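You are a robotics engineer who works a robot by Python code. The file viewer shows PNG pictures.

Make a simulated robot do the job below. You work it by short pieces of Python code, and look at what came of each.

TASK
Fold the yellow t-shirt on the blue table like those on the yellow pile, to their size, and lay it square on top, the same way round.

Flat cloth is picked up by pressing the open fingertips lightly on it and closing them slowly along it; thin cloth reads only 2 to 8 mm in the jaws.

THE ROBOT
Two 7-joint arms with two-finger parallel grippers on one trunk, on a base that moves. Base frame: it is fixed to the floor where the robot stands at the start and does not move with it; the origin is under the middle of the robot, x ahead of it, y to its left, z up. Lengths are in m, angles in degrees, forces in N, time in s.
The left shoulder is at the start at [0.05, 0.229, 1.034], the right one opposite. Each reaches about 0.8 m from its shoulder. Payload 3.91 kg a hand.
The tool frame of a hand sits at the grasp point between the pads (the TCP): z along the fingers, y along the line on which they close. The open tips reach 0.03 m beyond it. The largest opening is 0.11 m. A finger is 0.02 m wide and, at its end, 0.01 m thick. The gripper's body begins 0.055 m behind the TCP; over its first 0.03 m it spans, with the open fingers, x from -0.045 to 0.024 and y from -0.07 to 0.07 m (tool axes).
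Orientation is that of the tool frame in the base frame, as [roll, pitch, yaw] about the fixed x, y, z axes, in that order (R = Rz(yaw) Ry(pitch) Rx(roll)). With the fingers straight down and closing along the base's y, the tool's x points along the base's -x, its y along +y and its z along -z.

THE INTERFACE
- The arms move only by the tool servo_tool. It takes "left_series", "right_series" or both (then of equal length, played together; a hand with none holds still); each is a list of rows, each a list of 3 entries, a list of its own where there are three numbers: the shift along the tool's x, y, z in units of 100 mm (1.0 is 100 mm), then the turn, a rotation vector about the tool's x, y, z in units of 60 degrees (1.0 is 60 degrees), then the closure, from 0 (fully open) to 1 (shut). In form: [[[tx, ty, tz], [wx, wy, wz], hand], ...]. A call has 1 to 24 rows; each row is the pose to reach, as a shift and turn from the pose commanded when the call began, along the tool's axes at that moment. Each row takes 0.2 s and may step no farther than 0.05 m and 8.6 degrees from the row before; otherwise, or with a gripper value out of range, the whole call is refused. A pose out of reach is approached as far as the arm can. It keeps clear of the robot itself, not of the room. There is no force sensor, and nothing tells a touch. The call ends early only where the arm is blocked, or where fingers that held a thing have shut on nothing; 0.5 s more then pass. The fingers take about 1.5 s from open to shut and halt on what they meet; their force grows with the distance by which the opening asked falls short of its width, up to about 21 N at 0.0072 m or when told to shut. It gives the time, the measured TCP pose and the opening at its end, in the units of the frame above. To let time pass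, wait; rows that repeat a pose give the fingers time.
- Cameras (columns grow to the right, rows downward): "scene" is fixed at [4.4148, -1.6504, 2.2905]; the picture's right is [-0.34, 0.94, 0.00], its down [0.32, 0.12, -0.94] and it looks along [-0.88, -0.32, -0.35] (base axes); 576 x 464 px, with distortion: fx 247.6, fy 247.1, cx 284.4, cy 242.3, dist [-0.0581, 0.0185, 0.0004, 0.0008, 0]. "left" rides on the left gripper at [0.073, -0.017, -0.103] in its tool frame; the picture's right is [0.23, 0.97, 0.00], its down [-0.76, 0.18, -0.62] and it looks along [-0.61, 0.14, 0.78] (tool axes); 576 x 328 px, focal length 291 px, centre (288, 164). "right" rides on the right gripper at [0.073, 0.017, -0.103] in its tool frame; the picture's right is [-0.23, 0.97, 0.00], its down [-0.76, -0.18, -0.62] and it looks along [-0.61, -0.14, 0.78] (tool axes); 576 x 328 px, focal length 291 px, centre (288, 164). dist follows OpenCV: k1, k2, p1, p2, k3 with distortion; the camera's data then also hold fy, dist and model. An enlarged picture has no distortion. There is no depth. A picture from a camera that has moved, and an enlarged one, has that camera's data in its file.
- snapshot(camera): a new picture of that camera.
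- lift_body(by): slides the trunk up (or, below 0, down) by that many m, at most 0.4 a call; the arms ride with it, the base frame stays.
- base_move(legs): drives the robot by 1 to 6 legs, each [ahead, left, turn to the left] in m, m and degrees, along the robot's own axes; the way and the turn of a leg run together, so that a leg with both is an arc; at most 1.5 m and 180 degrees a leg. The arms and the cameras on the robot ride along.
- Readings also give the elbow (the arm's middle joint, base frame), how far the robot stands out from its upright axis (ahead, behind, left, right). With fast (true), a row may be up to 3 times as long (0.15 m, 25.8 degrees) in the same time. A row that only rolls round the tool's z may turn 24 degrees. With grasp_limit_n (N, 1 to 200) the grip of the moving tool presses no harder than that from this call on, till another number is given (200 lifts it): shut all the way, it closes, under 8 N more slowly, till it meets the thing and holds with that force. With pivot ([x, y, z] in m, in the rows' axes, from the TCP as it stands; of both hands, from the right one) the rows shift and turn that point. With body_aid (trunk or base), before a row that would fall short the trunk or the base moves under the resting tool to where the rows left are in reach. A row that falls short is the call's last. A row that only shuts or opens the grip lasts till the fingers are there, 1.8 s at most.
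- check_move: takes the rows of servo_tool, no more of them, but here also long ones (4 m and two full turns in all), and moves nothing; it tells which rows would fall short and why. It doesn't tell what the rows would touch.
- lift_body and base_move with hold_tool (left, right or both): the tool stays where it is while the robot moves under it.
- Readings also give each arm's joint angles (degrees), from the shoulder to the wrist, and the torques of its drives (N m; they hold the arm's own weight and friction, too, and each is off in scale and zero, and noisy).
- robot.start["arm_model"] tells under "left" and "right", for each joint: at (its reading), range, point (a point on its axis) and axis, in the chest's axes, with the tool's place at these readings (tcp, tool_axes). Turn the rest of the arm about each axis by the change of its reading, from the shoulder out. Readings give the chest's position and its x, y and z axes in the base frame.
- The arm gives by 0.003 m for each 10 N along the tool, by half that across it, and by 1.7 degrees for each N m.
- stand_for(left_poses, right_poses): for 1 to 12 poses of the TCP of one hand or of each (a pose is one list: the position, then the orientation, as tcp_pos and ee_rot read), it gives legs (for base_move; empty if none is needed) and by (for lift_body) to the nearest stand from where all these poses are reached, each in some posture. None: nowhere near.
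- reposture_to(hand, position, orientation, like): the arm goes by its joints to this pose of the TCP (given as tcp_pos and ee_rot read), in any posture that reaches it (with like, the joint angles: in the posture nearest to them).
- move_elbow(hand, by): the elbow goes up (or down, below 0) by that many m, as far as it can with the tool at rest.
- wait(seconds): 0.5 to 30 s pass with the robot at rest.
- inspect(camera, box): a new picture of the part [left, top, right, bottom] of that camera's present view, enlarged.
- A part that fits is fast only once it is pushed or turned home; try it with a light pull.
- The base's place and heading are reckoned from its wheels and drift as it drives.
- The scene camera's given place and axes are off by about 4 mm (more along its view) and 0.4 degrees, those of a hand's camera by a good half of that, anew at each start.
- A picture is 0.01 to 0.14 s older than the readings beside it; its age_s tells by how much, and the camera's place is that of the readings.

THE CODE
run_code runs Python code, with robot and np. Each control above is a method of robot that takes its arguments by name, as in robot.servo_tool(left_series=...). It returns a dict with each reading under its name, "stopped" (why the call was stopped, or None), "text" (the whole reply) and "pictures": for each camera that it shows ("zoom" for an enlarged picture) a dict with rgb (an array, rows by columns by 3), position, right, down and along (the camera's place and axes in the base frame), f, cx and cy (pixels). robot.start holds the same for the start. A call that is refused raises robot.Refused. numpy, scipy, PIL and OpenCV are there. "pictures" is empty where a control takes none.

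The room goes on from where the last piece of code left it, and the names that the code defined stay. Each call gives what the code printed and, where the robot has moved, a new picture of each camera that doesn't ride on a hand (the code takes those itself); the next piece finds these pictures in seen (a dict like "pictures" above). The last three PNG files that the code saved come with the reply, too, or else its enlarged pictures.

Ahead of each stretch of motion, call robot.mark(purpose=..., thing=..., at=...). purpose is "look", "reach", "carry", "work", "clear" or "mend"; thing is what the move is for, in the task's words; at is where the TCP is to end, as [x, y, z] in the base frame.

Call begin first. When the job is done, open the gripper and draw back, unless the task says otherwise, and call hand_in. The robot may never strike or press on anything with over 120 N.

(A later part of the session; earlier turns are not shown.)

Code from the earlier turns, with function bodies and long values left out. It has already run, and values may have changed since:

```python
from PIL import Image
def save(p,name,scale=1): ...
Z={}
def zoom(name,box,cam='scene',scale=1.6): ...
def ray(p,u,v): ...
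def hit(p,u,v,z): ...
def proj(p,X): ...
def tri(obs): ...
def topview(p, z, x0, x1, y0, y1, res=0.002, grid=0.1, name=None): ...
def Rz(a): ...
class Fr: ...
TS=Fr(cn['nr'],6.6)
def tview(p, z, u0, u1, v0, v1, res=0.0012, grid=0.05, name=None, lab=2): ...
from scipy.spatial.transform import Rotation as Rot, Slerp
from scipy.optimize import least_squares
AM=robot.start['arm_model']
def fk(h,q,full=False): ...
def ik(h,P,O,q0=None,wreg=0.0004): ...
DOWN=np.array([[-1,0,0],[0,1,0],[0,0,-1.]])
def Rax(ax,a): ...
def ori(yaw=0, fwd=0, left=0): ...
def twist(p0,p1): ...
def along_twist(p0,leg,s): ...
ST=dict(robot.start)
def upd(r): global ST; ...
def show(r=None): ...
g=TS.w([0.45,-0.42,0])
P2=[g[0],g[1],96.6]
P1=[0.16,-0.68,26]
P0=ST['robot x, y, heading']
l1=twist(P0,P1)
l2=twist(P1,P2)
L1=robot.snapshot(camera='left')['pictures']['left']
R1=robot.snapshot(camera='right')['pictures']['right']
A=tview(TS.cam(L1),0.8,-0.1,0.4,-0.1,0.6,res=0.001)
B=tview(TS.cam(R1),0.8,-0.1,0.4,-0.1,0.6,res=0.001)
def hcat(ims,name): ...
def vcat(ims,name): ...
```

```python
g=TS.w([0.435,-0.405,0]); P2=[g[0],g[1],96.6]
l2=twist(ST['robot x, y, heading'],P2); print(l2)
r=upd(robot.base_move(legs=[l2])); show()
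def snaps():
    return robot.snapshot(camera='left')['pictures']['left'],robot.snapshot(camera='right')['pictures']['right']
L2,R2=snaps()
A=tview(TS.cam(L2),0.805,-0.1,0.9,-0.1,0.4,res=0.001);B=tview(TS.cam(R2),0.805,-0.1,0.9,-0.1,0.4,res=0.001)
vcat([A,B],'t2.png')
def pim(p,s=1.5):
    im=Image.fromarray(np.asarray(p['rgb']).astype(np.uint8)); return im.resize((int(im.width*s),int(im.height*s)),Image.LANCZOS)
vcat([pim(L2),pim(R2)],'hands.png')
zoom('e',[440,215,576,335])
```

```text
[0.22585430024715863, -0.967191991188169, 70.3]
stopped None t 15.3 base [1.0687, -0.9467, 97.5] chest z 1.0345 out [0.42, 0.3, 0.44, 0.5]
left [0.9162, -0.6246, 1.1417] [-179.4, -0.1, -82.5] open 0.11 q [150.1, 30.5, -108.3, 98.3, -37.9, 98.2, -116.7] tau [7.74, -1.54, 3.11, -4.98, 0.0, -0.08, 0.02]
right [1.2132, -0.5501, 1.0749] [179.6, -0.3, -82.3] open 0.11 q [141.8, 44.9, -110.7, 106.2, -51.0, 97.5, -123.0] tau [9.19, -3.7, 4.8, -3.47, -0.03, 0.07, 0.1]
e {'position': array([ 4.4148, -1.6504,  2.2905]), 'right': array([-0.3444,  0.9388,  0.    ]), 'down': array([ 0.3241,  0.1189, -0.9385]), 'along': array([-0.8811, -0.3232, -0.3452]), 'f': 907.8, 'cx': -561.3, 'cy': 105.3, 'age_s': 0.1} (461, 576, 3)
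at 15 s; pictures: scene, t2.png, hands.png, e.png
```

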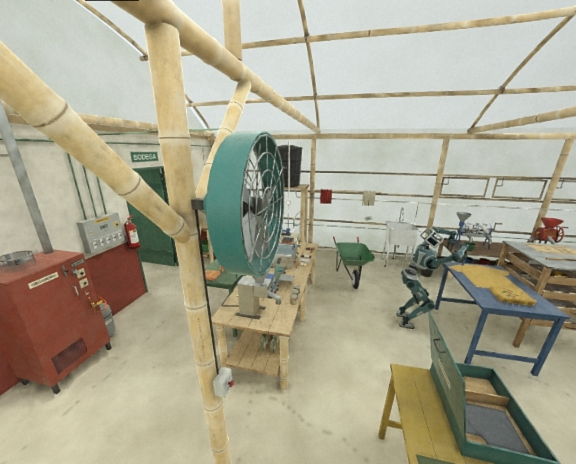

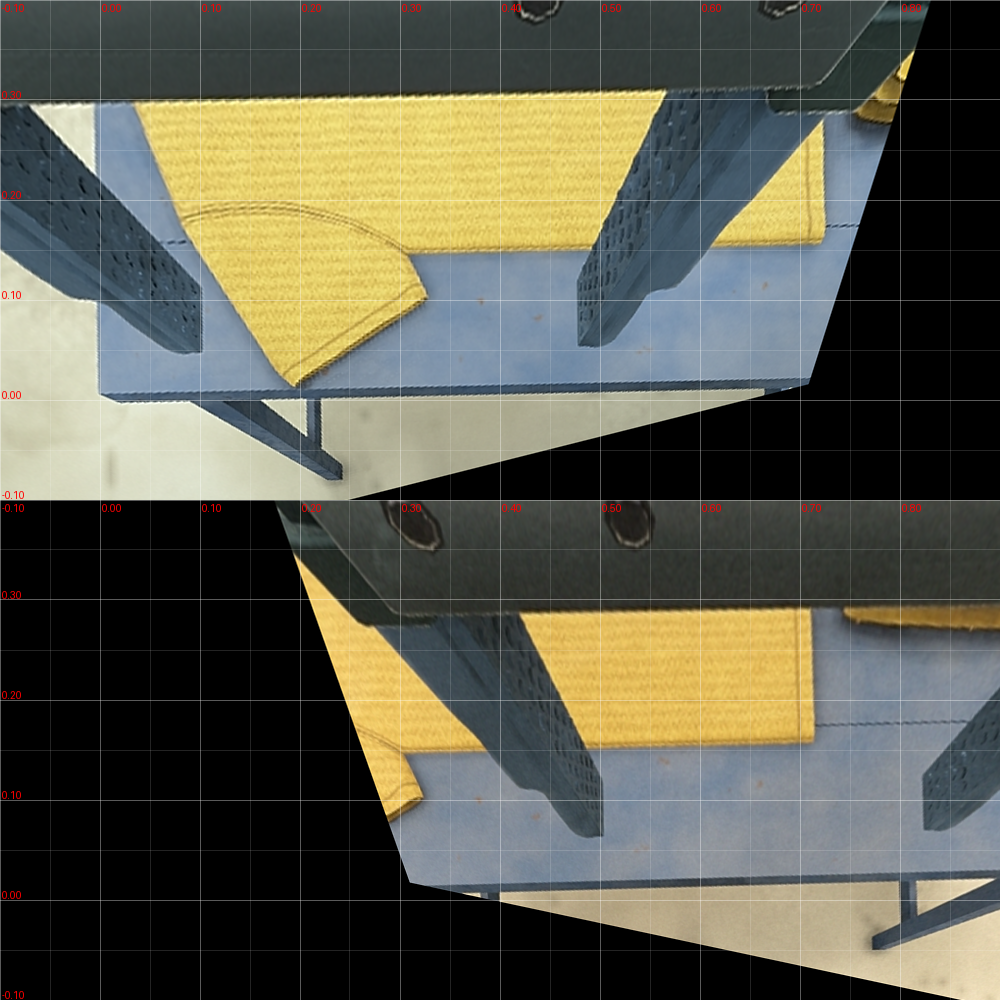

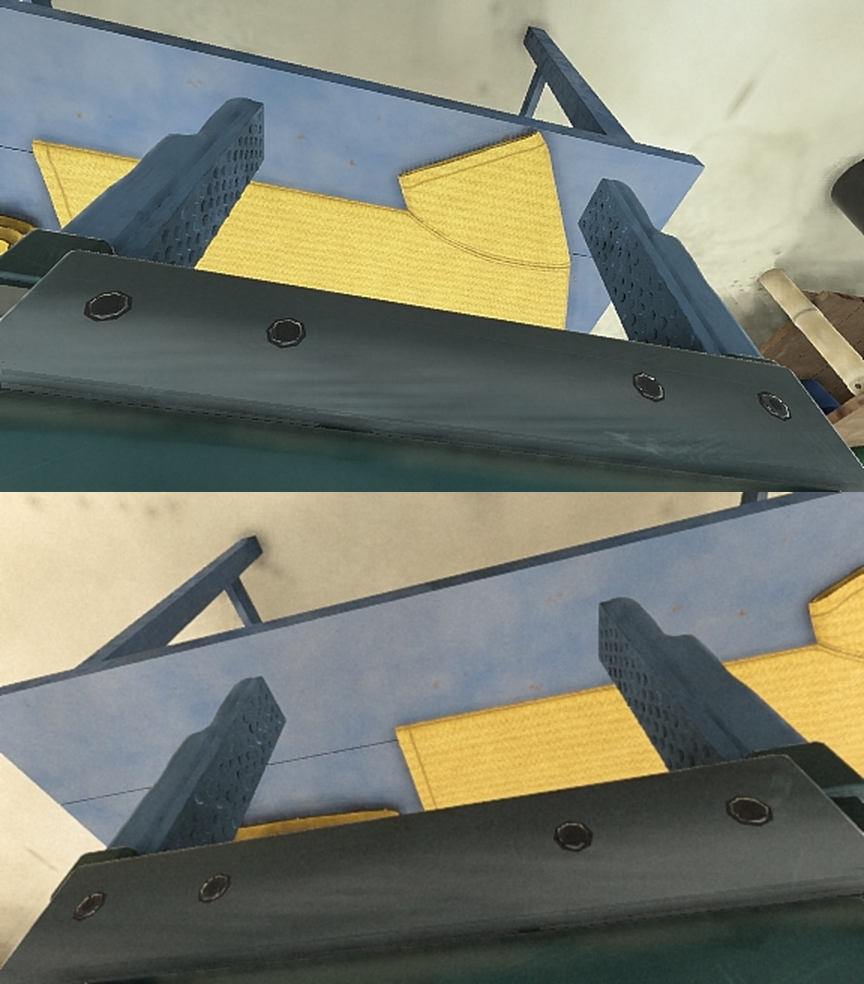

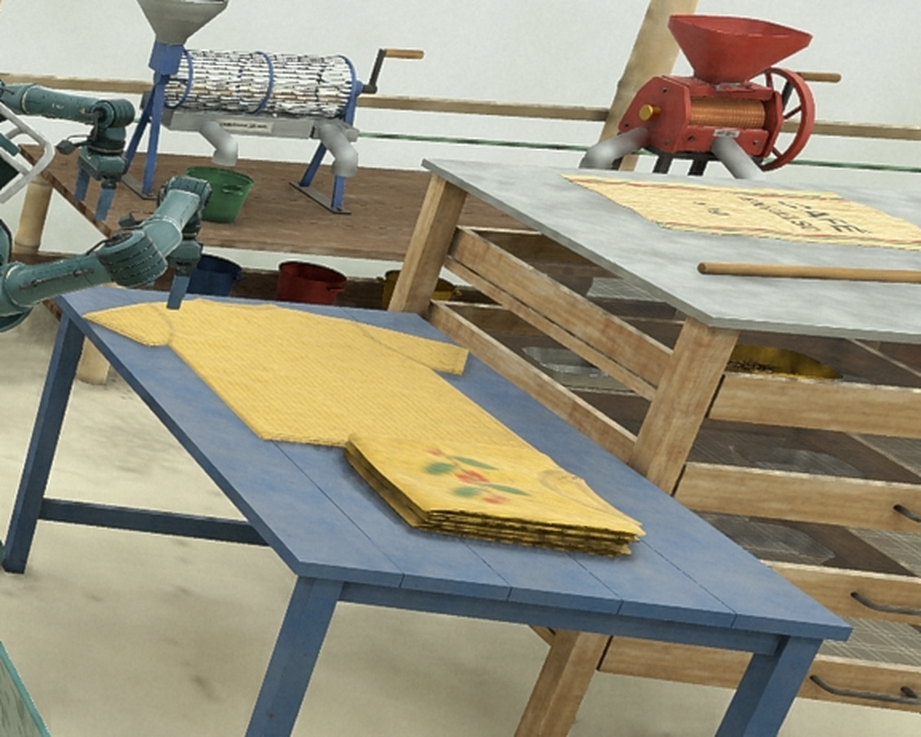

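```python
pairs=dict(s1=((352,162),(742,612-492)),s2=((298,136),(677,608-492)),s3=((51,115),(436,686-492)),hem=((33,141),(397,728-492)),slv=((399,178),(809,604-492)),pit=((410,211),(817,645-492)))
for k,(a_,b_) in pairs.items():
    X,e=tri([(L2,a_[0]/1.5,a_[1]/1.5),(R2,b_[0]/1.5,b_[1]/1.5)]); print(k,TS.t(X),np.round(e,4))
o=TS.w([-0.002,0.006,0]); T=Fr(o,7.85)
A=tview(T.cam(L2),0.805,-0.1,0.9,-0.1,0.35,res=0.001);B=tview(T.cam(R2),0.805,-0.1,0.9,-0.1,0.35,res=0.001)
vcat([A,B],'t2.png')
zoom('h',[250,70,400,160],cam='left')
zoom('i',[240,130,340,200],cam='right')
print(T.t(np.r_[ST['robot x, y, heading'][:2],0]))
```

```text
s1 [0.3813 0.0965 0.808 ] [0.0004 0.0004]
s2 [0.4402 0.078  0.8128] [0.0007 0.0007]
s3 [0.6549 0.0895 0.8537] [0.002 0.002]
hem [0.7072 0.1467 0.822 ] [0.0001 0.0001]
slv [0.3269 0.101  0.8101] [0.0006 0.0006]
pit [0.305  0.1455 0.8065] [0.0008 0.0008]
h {'position': array([ 0.941 , -0.6942,  1.2444]), 'right': array([-0.9358, -0.3524, -0.0099]), 'down': array([-0.2824,  0.7325,  0.6194]), 'along': array([-0.2109,  0.5824, -0.7851]), 'f': 1061.0, 'cx': 153.2, 'cy': 342.6, 'age_s': 0.03} (328, 576, 3)
i {'position': array([ 1.2071, -0.624 ,  1.1778]), 'right': array([-0.9956,  0.094 ,  0.004 ]), 'down': array([0.0764, 0.7826, 0.6179]), 'along': array([ 0.0549,  0.6154, -0.7863]), 'f': 1364.1, 'cx': 278.6, 'cy': 159.3, 'age_s': 0.03} (328, 576, 3)
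[ 0.4366 -0.4274  0.    ]
at 15 s; pictures: t2.png, h.png, i.png
```

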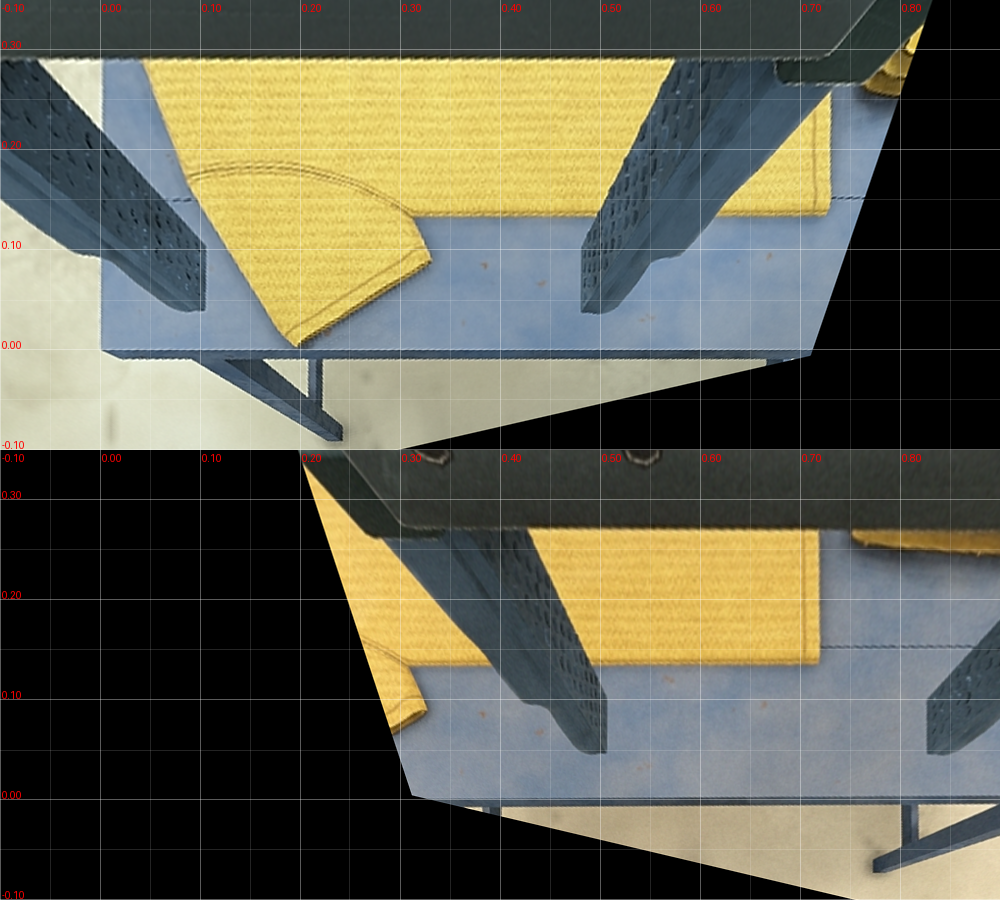

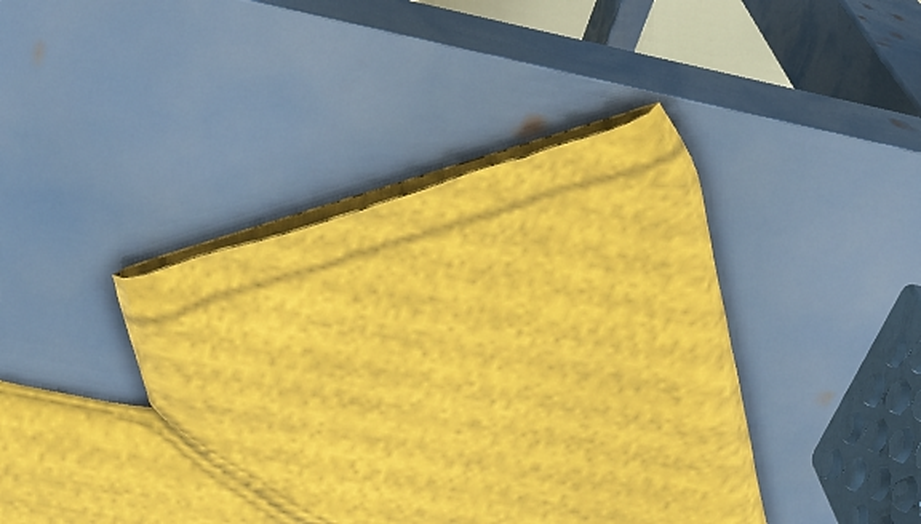

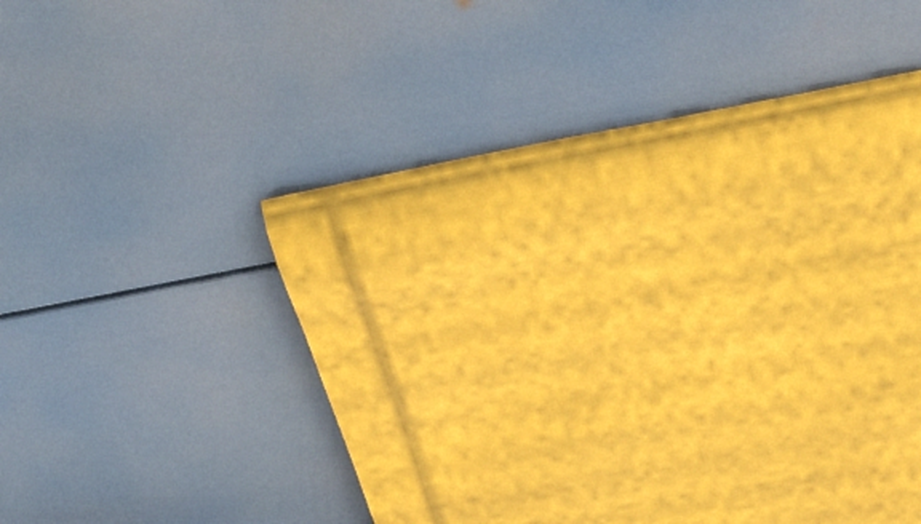

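```python
from scipy.interpolate import PchipInterpolator
CMD={}; CL={'left':0.0,'right':0.0}
def meas(h,r=None):
    r=r or ST
    return np.array(r[h+'_tcp_pos']),Rot.from_euler('xyz',r[h+'_ee_rot'],degrees=True).as_matrix()
def sync():
    for h in ['left','right']: CMD[h]=meas(h)
sync()
def cur(h):  # commanded pose in the table frame
    return T.t(CMD[h][0]),T.R.T@CMD[h][1]
FACE=Rz(90)
def O(yaw=0,fwd=0,left=0): return FACE@ori(yaw,fwd,left)   # table frame, robot facing +v
def cl(w): return float(np.clip(1-w/0.11,0,1))
def path(h,wps,ease=True):
    # wps: (row index, pos, ori, closure); None keeps the last
    p0,o0=cur(h); ts=[0];Ps=[p0];Os=[o0];Cs=[CL[h]]
    for (k,p,o,c_) in wps:
        ts.append(k);Ps.append(Ps[-1] if p is None else np.array(p,float));Os.append(Os[-1] if o is None else o);Cs.append(Cs[-1] if c_ is None else c_)
    ts=np.array(ts,float);n=int(ts[-1]);tt=np.arange(1,n+1)
    if ease:
        P=PchipInterpolator(np.r_[-1,ts,n+1],np.array([Ps[0]]+Ps+[Ps[-1]]))(tt) if len(ts)>2 else None
        if P is None:
            s=tt/n; s=0.5*s+0.5*(3*s**2-2*s**3); P=Ps[0]+np.outer(s,Ps[1]-Ps[0])
    else: P=np.stack([np.interp(tt,ts,np.array(Ps)[:,i]) for i in range(3)],1)
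    Rs=Slerp(ts,Rot.from_matrix(np.array(Os)))(tt).as_matrix(); C=np.interp(tt,ts,Cs)
    return [(P[i],Rs[i],float(C[i])) for i in range(n)]
def rows(h,poses):
    p0,o0=CMD[h]; out=[]
    for p,o,c_ in poses:
        out.append([[float(x) for x in o0.T@(T.w(p)-p0)/0.1],[float(x) for x in np.degrees(Rot.from_matrix(o0.T@T.R@o).as_rotvec())/60],float(np.clip(c_,0,1))])
    return out
def steps(h,poses):
    p,o=cur(h); mx=0;ma=0
    for q,r_,c_ in poses:
        mx=max(mx,np.linalg.norm(q-p)); ma=max(ma,np.degrees(Rot.from_matrix(o.T@r_).magnitude())); p,o=q,r_
    return round(mx,4),round(ma,2)
def check(**kw):
    for h,v in kw.items(): print(h,'steps',steps(h,v))
    r=robot.check_move(**{h+'_series':rows(h,v) for h,v in kw.items()}); print(r['text'][:900]); return r
def go(left=None,right=None,**opt):
    kw={h:v for h,v in (('left',left),('right',right)) if v is not None}
    r=upd(robot.servo_tool(**{h+'_series':rows(h,v) for h,v in kw.items()},**opt))
    for h,v in kw.items():
        CMD[h]=(T.w(v[-1][0]),T.R@v[-1][1]); CL[h]=v[-1][2]
    if r['stopped']: print('STOPPED',r['stopped']); print(r['text'][:600])
    return r
def st():
    for h in ['left','right']:
        p,o=meas(h); print(h,'T',T.t(p),'err mm',np.round((T.t(p)-cur(h)[0])*1000,1),'ang',round(np.degrees(Rot.from_matrix(o.T@CMD[h][1]).magnitude()),1),'open',ST[h+'_opening'],'q',ST[h+'_joint angles'],'tau',ST[h+'_joint torques'])
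    print('t',ST['t'],'chest',ST['chest position'][2],'base',T.t(np.r_[ST['robot x, y, heading'][:2],0])[:2],ST['robot x, y, heading'][2]-T.a)
nS=np.array([-0.52,0.855,0]); nS/=np.linalg.norm(nS)
gS=np.array([0.228,0.022,0])+nS*(0.06/2-0.004)
gH=np.array([0.690,0.135-0.004+0.055/2,0])
pl=path('left',[(10,gS+[0.02,-0.02,0.95],O(80),cl(0.07)),(16,gS+[0,0,0.875],O(121),cl(0.06))])
pr=path('right',[(10,gH+[-0.01,-0.03,0.94],O(-60),cl(0.07)),(16,gH+[0,0,0.875],O(-90),cl(0.055))])
r=check(left=pl,right=pr)
```

```text
left steps (np.float64(0.0327), np.float64(8.04))
right steps (np.float64(0.0318), np.float64(5.99))
every row is in reach
at 15 s; pictures: scene
```

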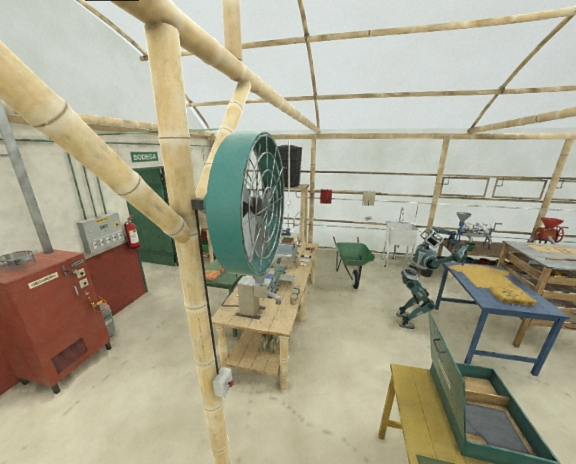

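```python
robot.mark(purpose='reach',thing='yellow t-shirt, near sleeve and hem corner',at=T.w(gS+[0,0,0.835]).tolist())
go(pl,pr); st()
L3,R3=snaps()
vcat([pim(L3),pim(R3)],'hands.png')
A=tview(T.cam(L3),0.807,0.05,0.4,-0.1,0.25,res=0.0007);B=tview(T.cam(R3),0.807,0.55,0.9,0.0,0.35,res=0.0007)
hcat([A,B],'t2.png')
```

```text
left T [0.2148 0.0446 0.875 ] err mm [0.3 0.4 0. ] ang 0.2 open 0.0601 q [120.1, 43.3, -125.0, 100.8, -70.5, 73.9, -10.6] tau [11.43, -2.25, 4.59, -2.03, -0.08, 0.0, -0.04]
right T [0.6908 0.1582 0.8753] err mm [ 0.8 -0.3  0.3] ang 0.3 open 0.055 q [111.9, 28.6, -127.0, 64.9, -60.8, 76.2, -63.7] tau [16.04, -1.3, 4.68, -2.64, -0.07, -0.04, 0.1]
t 19.0 chest 1.0337 base [ 0.4367 -0.4274] 89.65
at 19 s; pictures: scene, hands.png, t2.png
```

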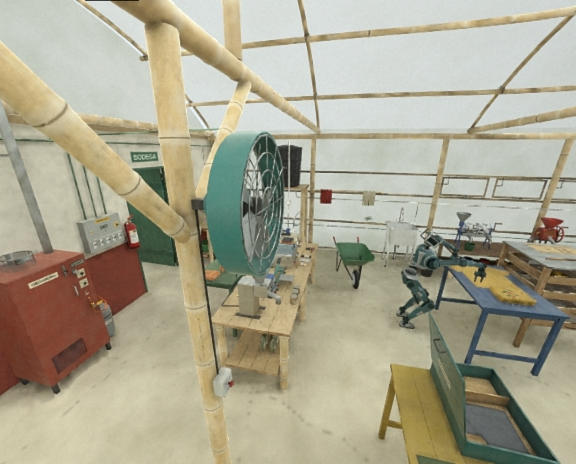

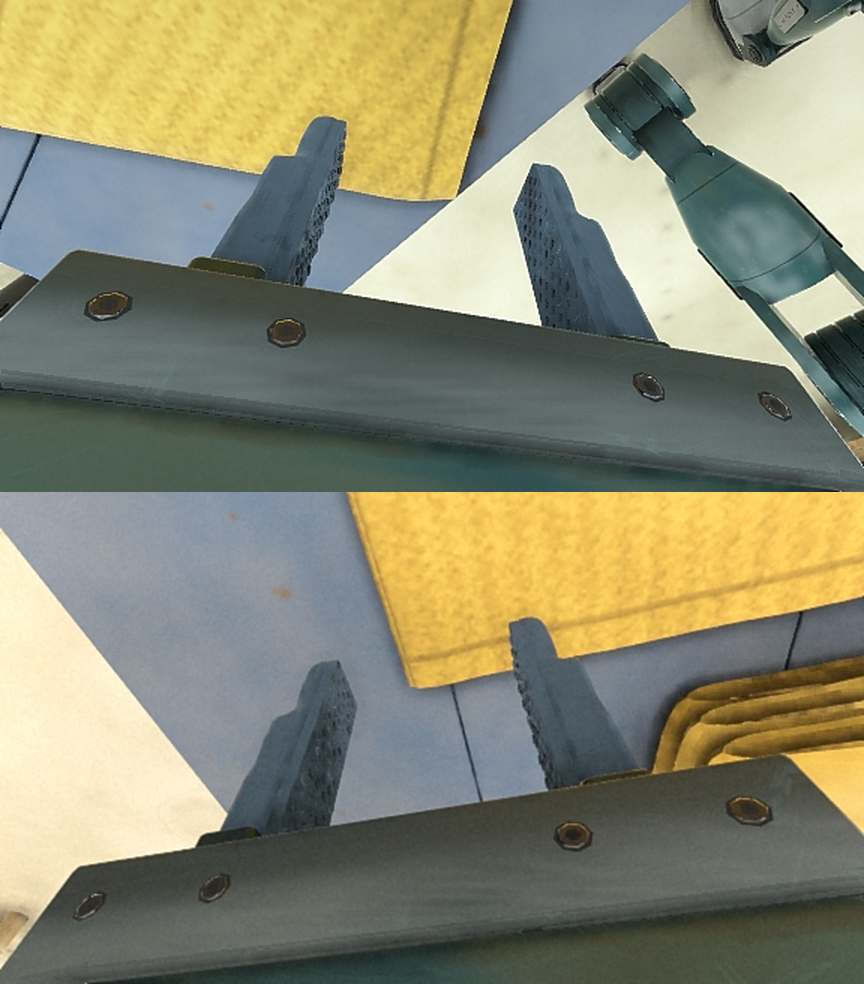

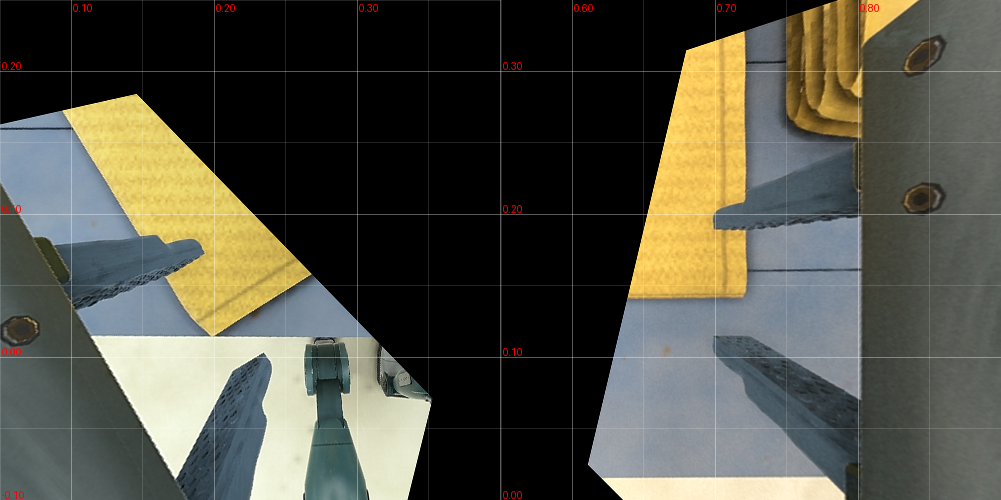

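```python
def H(p,u,v,z,s=1.5): return hit(T.cam(p),u/s,v/s,z)
for z in [0.798]:
    print('R edge',H(R3,0,530-492,z),H(R3,226,811-492,z),'plank',H(R3,454,687-492,z),H(R3,481,800-492,z),H(R3,800,612-492,z),H(R3,787,668-492,z))
    print('L edge',H(L3,350,289,z),H(L3,688,3,z),'plank',H(L3,39,135,z),H(L3,0,228,z))
print('hem corner',H(R3,412,687-492,0.802),'side',H(R3,349,0,0.802))
print('sleeve tip',H(L3,456,199,0.802),'hem',H(L3,512,0,0.802),'top',H(L3,0,127,0.802))
for h,p in [('left',L3),('right',R3)]:
    P,Om=meas(h); w=ST[h+'_opening']
    print(h,[np.round(proj(p,P+Om@np.array([sx*0.01,sy*w/2,0.03]))*1.5,1) for sy in (-1,1) for sx in (1,-1)])
zoom('h',[180,60,400,170],cam='left')
zoom('i',[180,60,400,170],cam='right')
```

```text
R edge [0.621  0.0062 0.798 ] [0.784  0.0082 0.798 ] plank [0.7297 0.1605 0.798 ] [0.8103 0.1604 0.798 ] [0.7271 0.3121 0.798 ] [0.7555 0.3138 0.798 ]
L edge [0.1111 0.0092 0.798 ] [0.3122 0.0095 0.798 ] plank [0.0916 0.1634 0.798 ] [0.0225 0.1627 0.798 ]
hem corner [0.7226 0.1416 0.802 ] side [0.6392 0.1408 0.802 ]
sleeve tip [0.1966 0.0114 0.802 ] hem [0.268  0.0572 0.802 ] top [0.0881 0.1747 0.802 ]
left [array([349.5, 132.2]), array([342.9, 184.9]), array([526.1, 170.1]), array([506.6, 217.2])]
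right [array([344.6, 166.3]), array([363.6, 213.9]), array([506.7, 131.6]), array([513.8, 184.4])]
h {'position': array([ 0.8301, -0.4492,  0.9772]), 'right': array([ 0.789 , -0.6143,  0.0046]), 'down': array([-0.4821, -0.6144,  0.6245]), 'along': array([-0.3809, -0.495 , -0.781 ]), 'f': 762.2, 'cx': 282.8, 'cy': 292.3, 'age_s': 0.02} (328, 576, 3)
i {'position': array([ 1.1664, -0.3242,  0.9777]), 'right': array([0.096 , 0.9954, 0.0005]), 'down': array([ 0.7782, -0.0754,  0.6234]), 'along': array([ 0.6206, -0.0594, -0.782 ]), 'f': 762.2, 'cx': 282.8, 'cy': 292.3, 'age_s': 0.02} (328, 576, 3)
at 19 s; pictures: h.png, i.png
```

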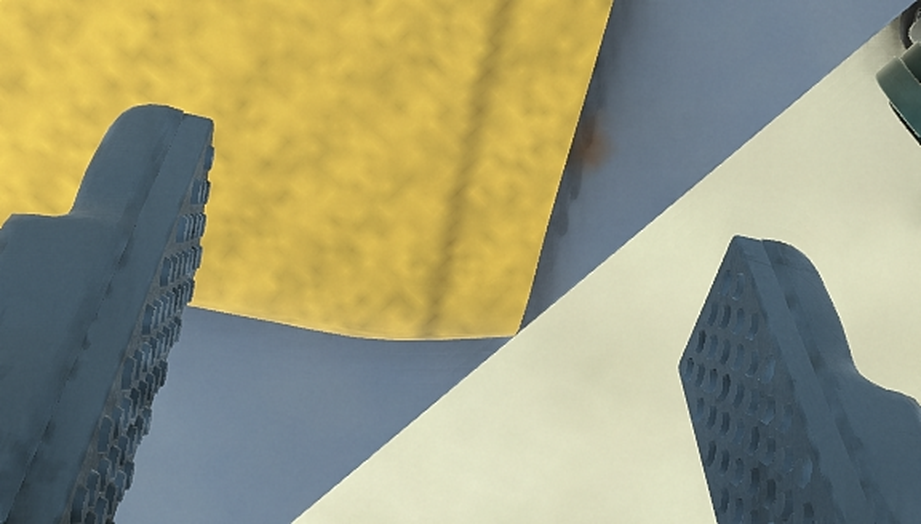

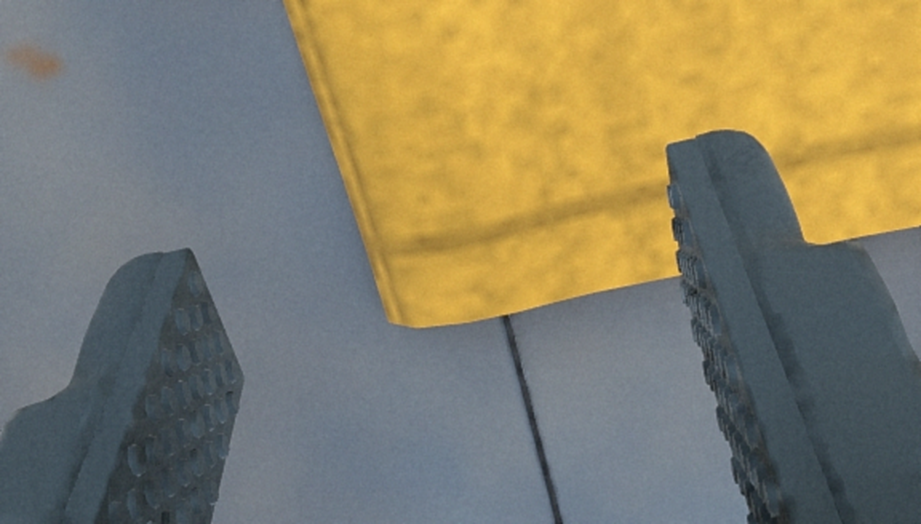

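```python
nS=np.array([-0.54,0.842,0]); gS=np.array([0.2155,0.0557,0]); gH=np.array([0.695,0.1655,0])
def jac(h,q):
    P,_=fk(h,q); J=[]
    for i in range(7):
        q2=np.array(q,float);q2[i]+=0.05; J.append((fk(h,q2)[0]-P)/np.radians(0.05))
    return np.array(J)
def force(h,r0,r1):
    J=jac(h,r1[h+'_joint angles']); dt=np.array(r1[h+'_joint torques'])-np.array(r0[h+'_joint torques'])
    return -np.linalg.lstsq(J,dt,rcond=None)[0], -(J[:,2]@dt)/(J[:,2]@J[:,2])
ra=go(path('left',[(4,gS+[0,0,0.837],None,None)]),path('right',[(4,gH+[0,0,0.837],None,None)])); st()
rb=go(path('left',[(2,gS+[0,0,0.829],None,None)]),path('right',[(2,gH+[0,0,0.829],None,None)])); st()
for h in ['left','right']: print(h,force(h,ra,rb))
L4,R4=snaps()
zoom('h',[180,50,400,170],cam='left')
zoom('i',[180,50,400,170],cam='right')
```

```text
left T [0.2156 0.0563 0.8371] err mm [0.1 0.6 0.1] ang 0.2 open 0.0601 q [114.9, 41.6, -125.8, 98.1, -73.2, 69.9, -11.2] tau [12.32, -2.12, 4.73, -2.02, -0.05, -0.06, 0.09]
right T [0.6951 0.1656 0.8371] err mm [0.1 0.1 0.1] ang 0.1 open 0.055 q [107.2, 27.8, -127.1, 62.3, -62.1, 73.0, -65.2] tau [16.46, -1.23, 4.76, -2.45, -0.07, 0.02, 0.12]
t 20.3 chest 1.0337 base [ 0.4367 -0.4274] 89.65
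left T [0.2156 0.0559 0.8301] err mm [0.1 0.2 1.1] ang 0.2 open 0.0599 q [114.1, 41.6, -126.0, 98.1, -73.9, 69.1, -10.8] tau [11.36, -2.67, 3.89, -2.09, -0.09, -0.16, 0.03]
right T [0.695  0.1653 0.8289] err mm [ 0.  -0.2 -0.1] ang 0.1 open 0.055 q [106.4, 27.8, -127.2, 62.3, -62.5, 72.2, -65.0] tau [15.92, -1.74, 4.66, -2.71, -0.06, -0.02, 0.11]
t 21.1 chest 1.0338 base [ 0.4367 -0.4274] 89.65
left (array([-1.2188,  0.6649,  3.1867]), np.float64(2.364242870008105))
right (array([-1.5286, -0.5793,  1.5135]), np.float64(0.7520036297890419))
h {'position': array([ 0.8298, -0.4385,  0.9324]), 'right': array([ 0.7869, -0.6172,  0.0026]), 'down': array([-0.4836, -0.6137,  0.6241]), 'along': array([-0.3835, -0.4923, -0.7813]), 'f': 762.2, 'cx': 282.8, 'cy': 305.4, 'age_s': 0.033} (328, 576, 3)
i {'position': array([ 1.1694, -0.3171,  0.9313]), 'right': array([0.0924, 0.9958, 0.0014]), 'down': array([ 0.7777, -0.073 ,  0.6244]), 'along': array([ 0.6218, -0.0566, -0.7811]), 'f': 762.2, 'cx': 282.8, 'cy': 305.4, 'age_s': 0.033} (328, 576, 3)
at 21 s; pictures: scene, h.png, i.png
```

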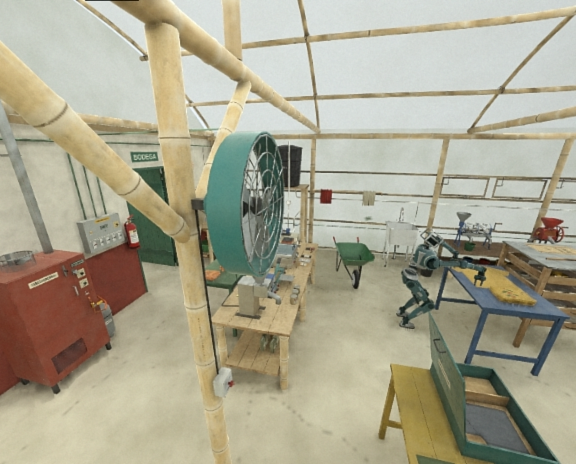

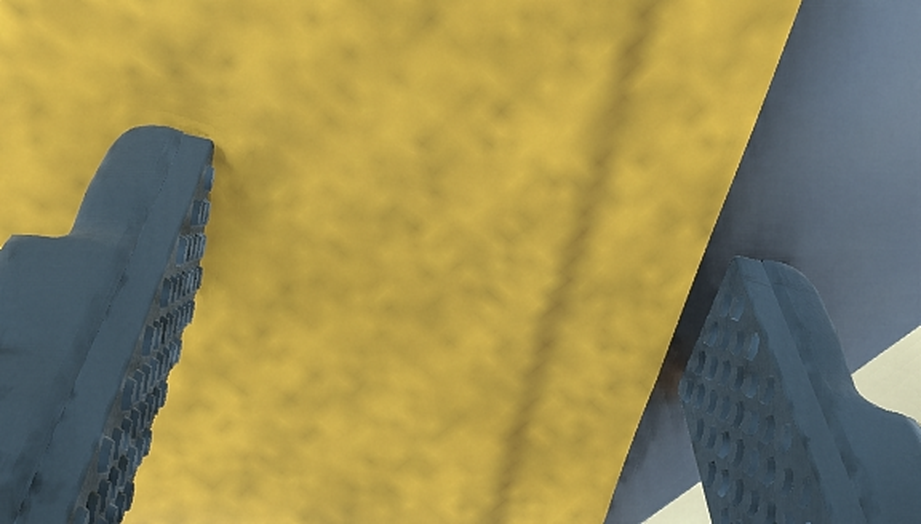

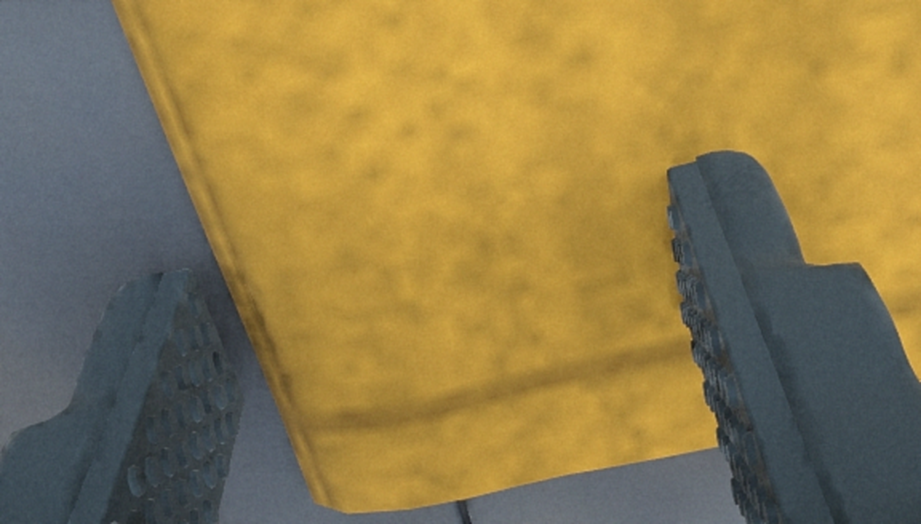

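```python
robot.mark(purpose='work',thing='yellow t-shirt, pinch near sleeve and hem corner',at=T.w(gS+nS*0.024+[0,0,0.828]).tolist())
pl=path('left',[(1,gS+[0,0,0.828],None,None),(10,gS+nS*0.024+[0,0,0.828],None,1.0),(12,None,None,1.0)],ease=False)
pr=path('right',[(1,gH+[0,0,0.8265],None,None),(10,gH+[0,0.022,0.8265],None,1.0),(12,None,None,1.0)],ease=False)
go(pl,pr); st()
L5,R5=snaps(); vcat([pim(L5),pim(R5)],'hands.png')
zoom('h',[180,30,400,170],cam='left')
zoom('i',[180,30,400,170],cam='right')
```

```text
left T [0.203  0.0754 0.8296] err mm [ 0.4 -0.5  1.6] ang 0.1 open 0.0074 q [112.5, 41.1, -125.4, 92.8, -73.0, 69.9, -15.2] tau [10.05, -2.47, 3.8, -2.95, -0.25, -0.18, -0.03]
right T [0.6954 0.1869 0.8279] err mm [ 0.4 -0.6  1.4] ang 0.3 open 0.0062 q [103.1, 23.9, -125.7, 52.7, -61.4, 74.5, -69.4] tau [15.63, -0.62, 3.75, -2.24, -0.05, -0.06, 0.11]
t 23.7 chest 1.0338 base [ 0.4367 -0.4274] 89.65
h {'position': array([ 0.8144, -0.421 ,  0.9319]), 'right': array([ 0.7874, -0.6164,  0.0023]), 'down': array([-0.4831, -0.6149,  0.6232]), 'along': array([-0.3828, -0.4919, -0.782 ]), 'f': 682.1, 'cx': 283.3, 'cy': 313.9, 'age_s': 0.029} (328, 576, 3)
i {'position': array([ 1.1663, -0.2959,  0.9302]), 'right': array([0.0915, 0.9958, 0.0031]), 'down': array([ 0.7763, -0.0733,  0.626 ]), 'along': array([ 0.6236, -0.055 , -0.7798]), 'f': 682.1, 'cx': 283.3, 'cy': 313.9, 'age_s': 0.029} (328, 576, 3)
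at 24 s; pictures: scene, hands.png, h.png, i.png
```

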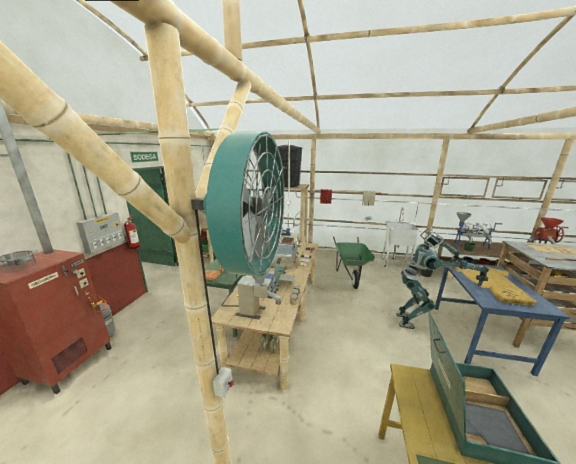

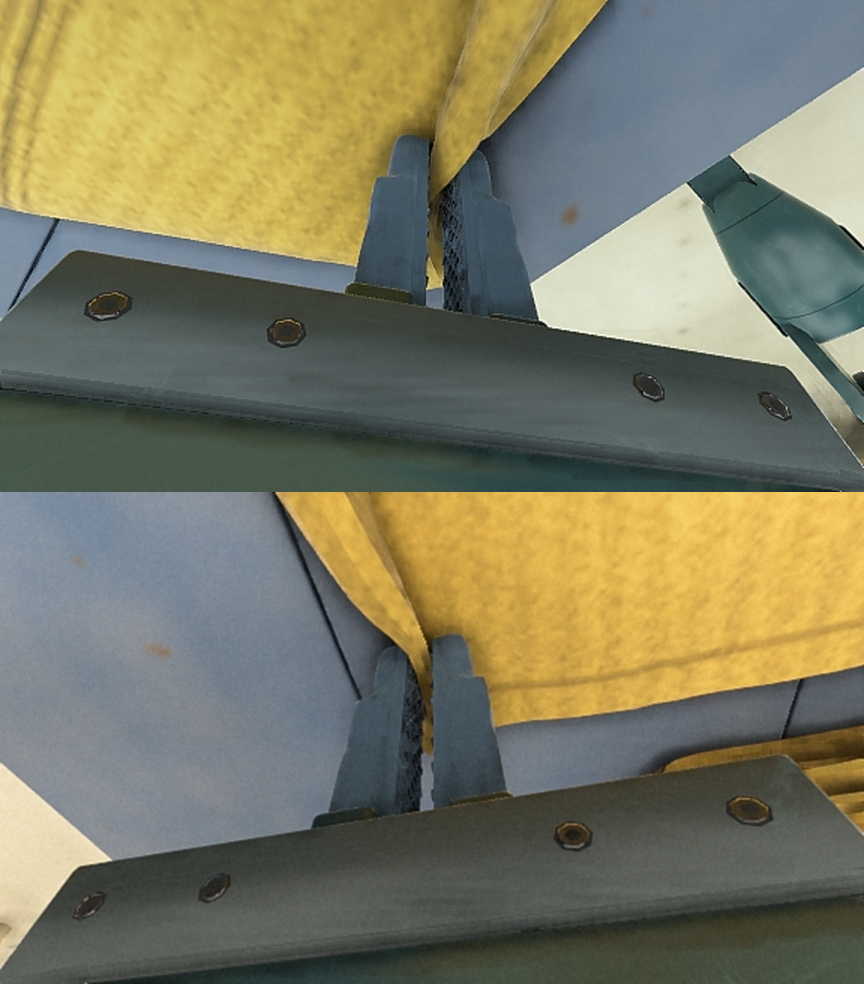

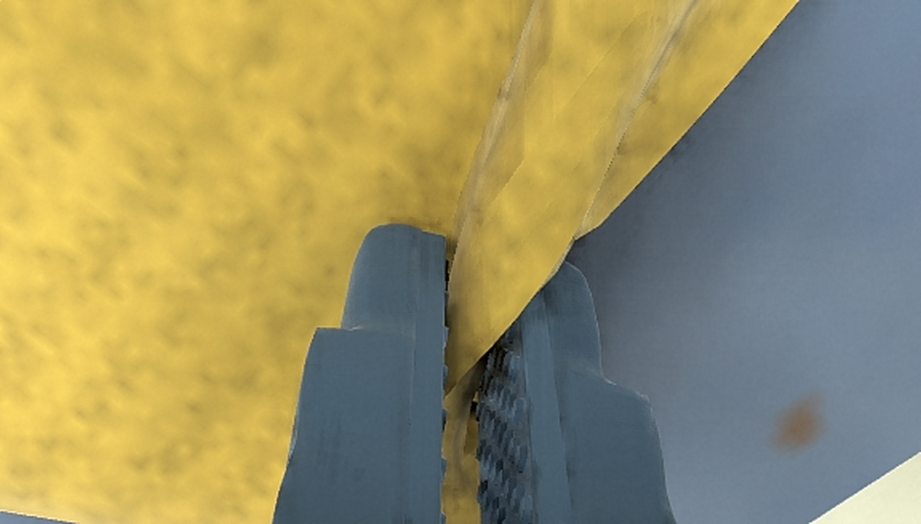

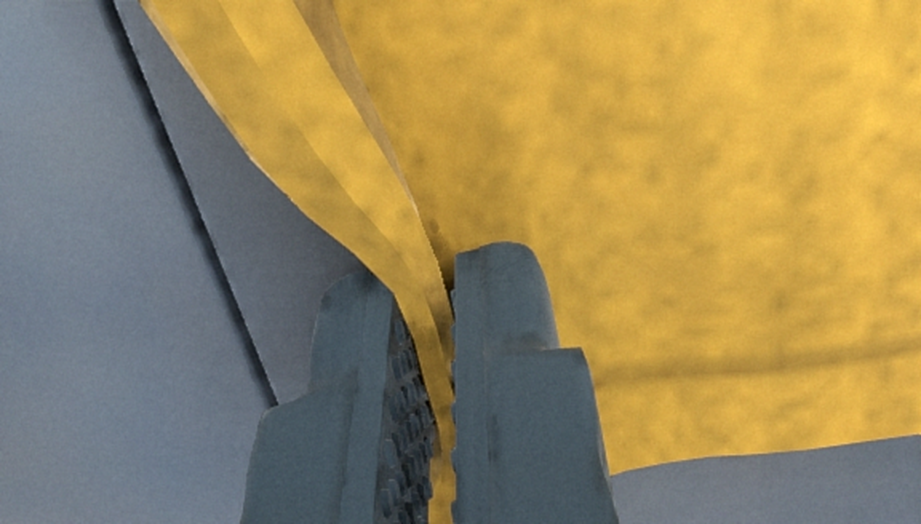

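```python
pL,_=cur('left');pR,_=cur('right')
pl=path('left',[(2,pL+[0,-0.012,0.014],None,None),(12,pL+[0,-0.19,0.022],None,None)])
pr=path('right',[(2,pR+[0,-0.012,0.012],None,None),(12,pR+[0,-0.19,0.016],None,None)])
r=robot.check_move(left_series=rows('left',pl),right_series=rows('right',pr)); print(r['text'][:300])
if 'every row is in reach' in r['text']:
    robot.mark(purpose='work',thing='yellow t-shirt, slide it within reach',at=T.w(pl[-1][0]).tolist())
    go(pl,pr); st()
    L6,R6=snaps(); vcat([pim(L6),pim(R6)],'hands.png')
    zoom('a',[436,245,546,325])
    tview(TS.cam(Z['a']),0.805,-0.05,1.2,-0.25,0.8,name='t1.png')
```

```text
every row is in reach
left T [ 0.2025 -0.1138  0.85  ] err mm [-0.   0.3  0. ] ang 0.2 open 0.0046 q [120.2, 65.1, -122.1, 137.2, -84.6, 78.3, 9.5] tau [6.84, -4.2, 3.67, -1.16, 0.06, 0.08, 0.03]
right T [ 0.6956 -0.0028  0.843 ] err mm [ 0.6 -0.3  0.5] ang 0.3 open 0.0034 q [117.2, 53.8, -124.5, 111.8, -79.2, 73.2, -38.7] tau [10.91, -3.91, 5.64, -1.59, 0.02, 0.16, 0.04]
t 26.5 chest 1.0354 base [ 0.4367 -0.4274] 89.65
a {'position': array([ 4.4148, -1.6504,  2.2905]), 'right': array([-0.3444,  0.9388,  0.    ]), 'down': array([ 0.3241,  0.1189, -0.9385]), 'along': array([-0.8811, -0.3232, -0.3452]), 'f': 1203.4, 'cx': -750.3, 'cy': 13.9, 'age_s': 0.066} (461, 576, 3)
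at 27 s; pictures: scene, hands.png, a.png, t1.png
```

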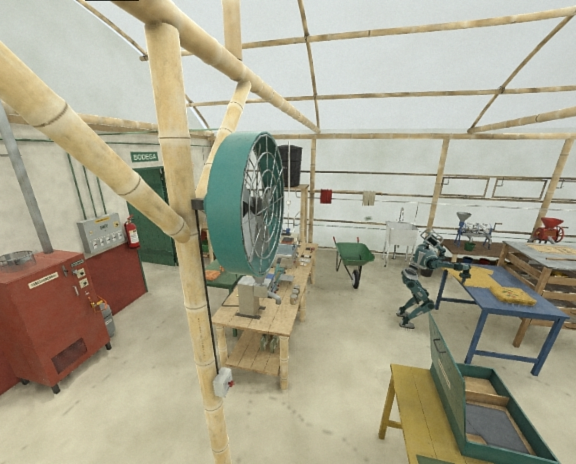

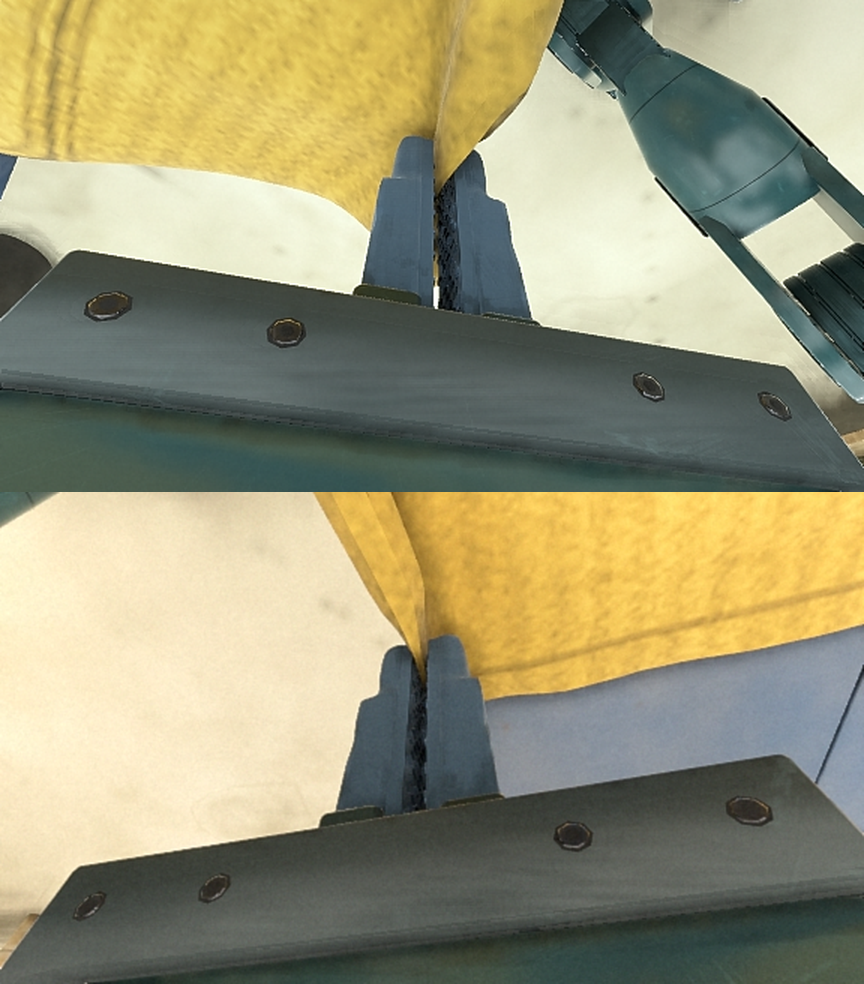

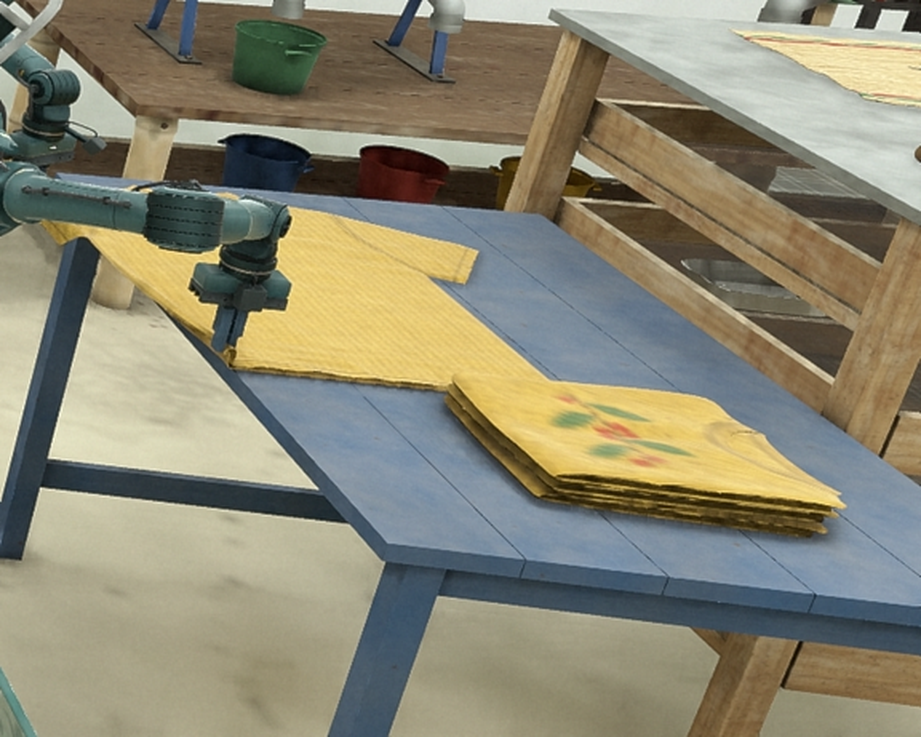

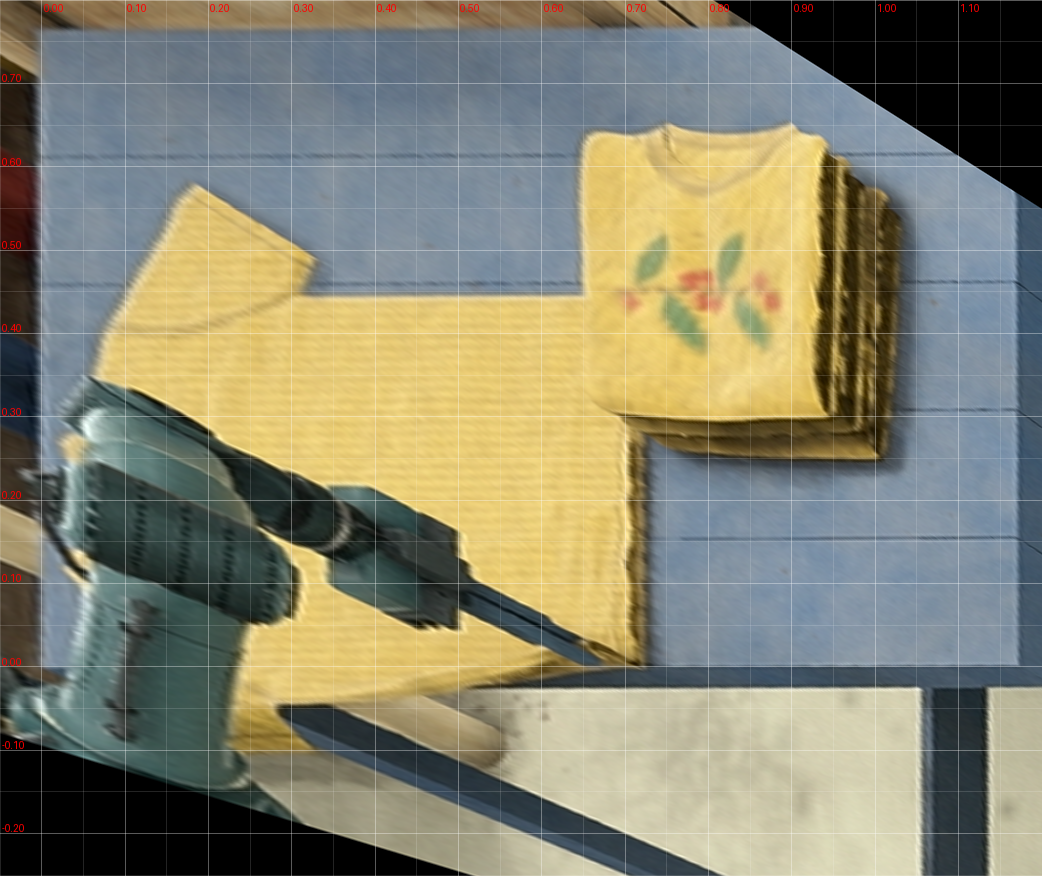

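```python
def tip2tcp(tip,o): return np.array(tip,float)-o[:,2]*0.03
def arc(h,m,end_tip,hgt,ofun,n,axis=1):
    p0,o0=cur(h); t0=p0+o0[:,2]*0.03; e=np.array(end_tip,float); out=[]
    for k in range(1,n+1):
        s=k/n; s=0.55*s+0.45*(3*s*s-2*s**3); th=np.pi*s; w=(1-np.cos(th))/2
        t=t0+(e-t0)*w; t[2]+=hgt*np.sin(th); o=ofun(s)
        out.append((tip2tcp(t,o),o,CL[h]))
    return out
n=18
pl=arc('left',0.056,[0.2025,0.224,0.822],0.125,lambda s:O(121-64*s,6*s),n)
pr=arc('right',0.056,[0.695,0.111,0.818],0.038,lambda s:O(-90,-25*s),n)
print(steps('left',pl),steps('right',pr))
r=robot.check_move(left_series=rows('left',pl),right_series=rows('right',pr)); print(r['text'][:600])
def look(tag='',z=0.807,box=[436,245,546,325]):
    global LL,RR
    LL,RR=snaps(); vcat([pim(LL),pim(RR)],'hands.png')
    r=robot.inspect(camera='scene',box=box); Z['a']=r['pictures']['zoom']; save(Z['a'],'a.png',1.6)
    tview(TS.cam(Z['a']),z,-0.05,1.2,-0.1,0.75,name='t1.png')
if 'every row is in reach' in r['text']:
    robot.mark(purpose='work',thing='yellow t-shirt, fold the near side in',at=T.w(pl[-1][0]).tolist())
    go(pl,pr); st(); look()
```

```text
(np.float64(0.0357), np.float64(4.36)) (np.float64(0.0129), np.float64(1.7))
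every row is in reach
left T [0.2025 0.2213 0.8515] err mm [-0.   0.4 -0.3] ang 0.1 open 0.0044 q [97.8, 23.4, -108.5, 47.6, -76.6, 78.1, -100.0] tau [16.2, -1.11, 3.12, -2.7, -0.13, -0.14, 0.06]
right T [0.695  0.1235 0.845 ] err mm [ 0.  -0.2 -0.2] ang 0.3 open 0.0032 q [98.8, 21.1, -120.0, 43.4, -56.9, 102.2, -72.8] tau [16.65, -0.74, 3.68, -2.15, 0.01, 0.47, 0.07]
t 30.8 chest 1.0352 base [ 0.4367 -0.4273] 89.65
at 31 s; pictures: scene, hands.png, a.png, t1.png
```

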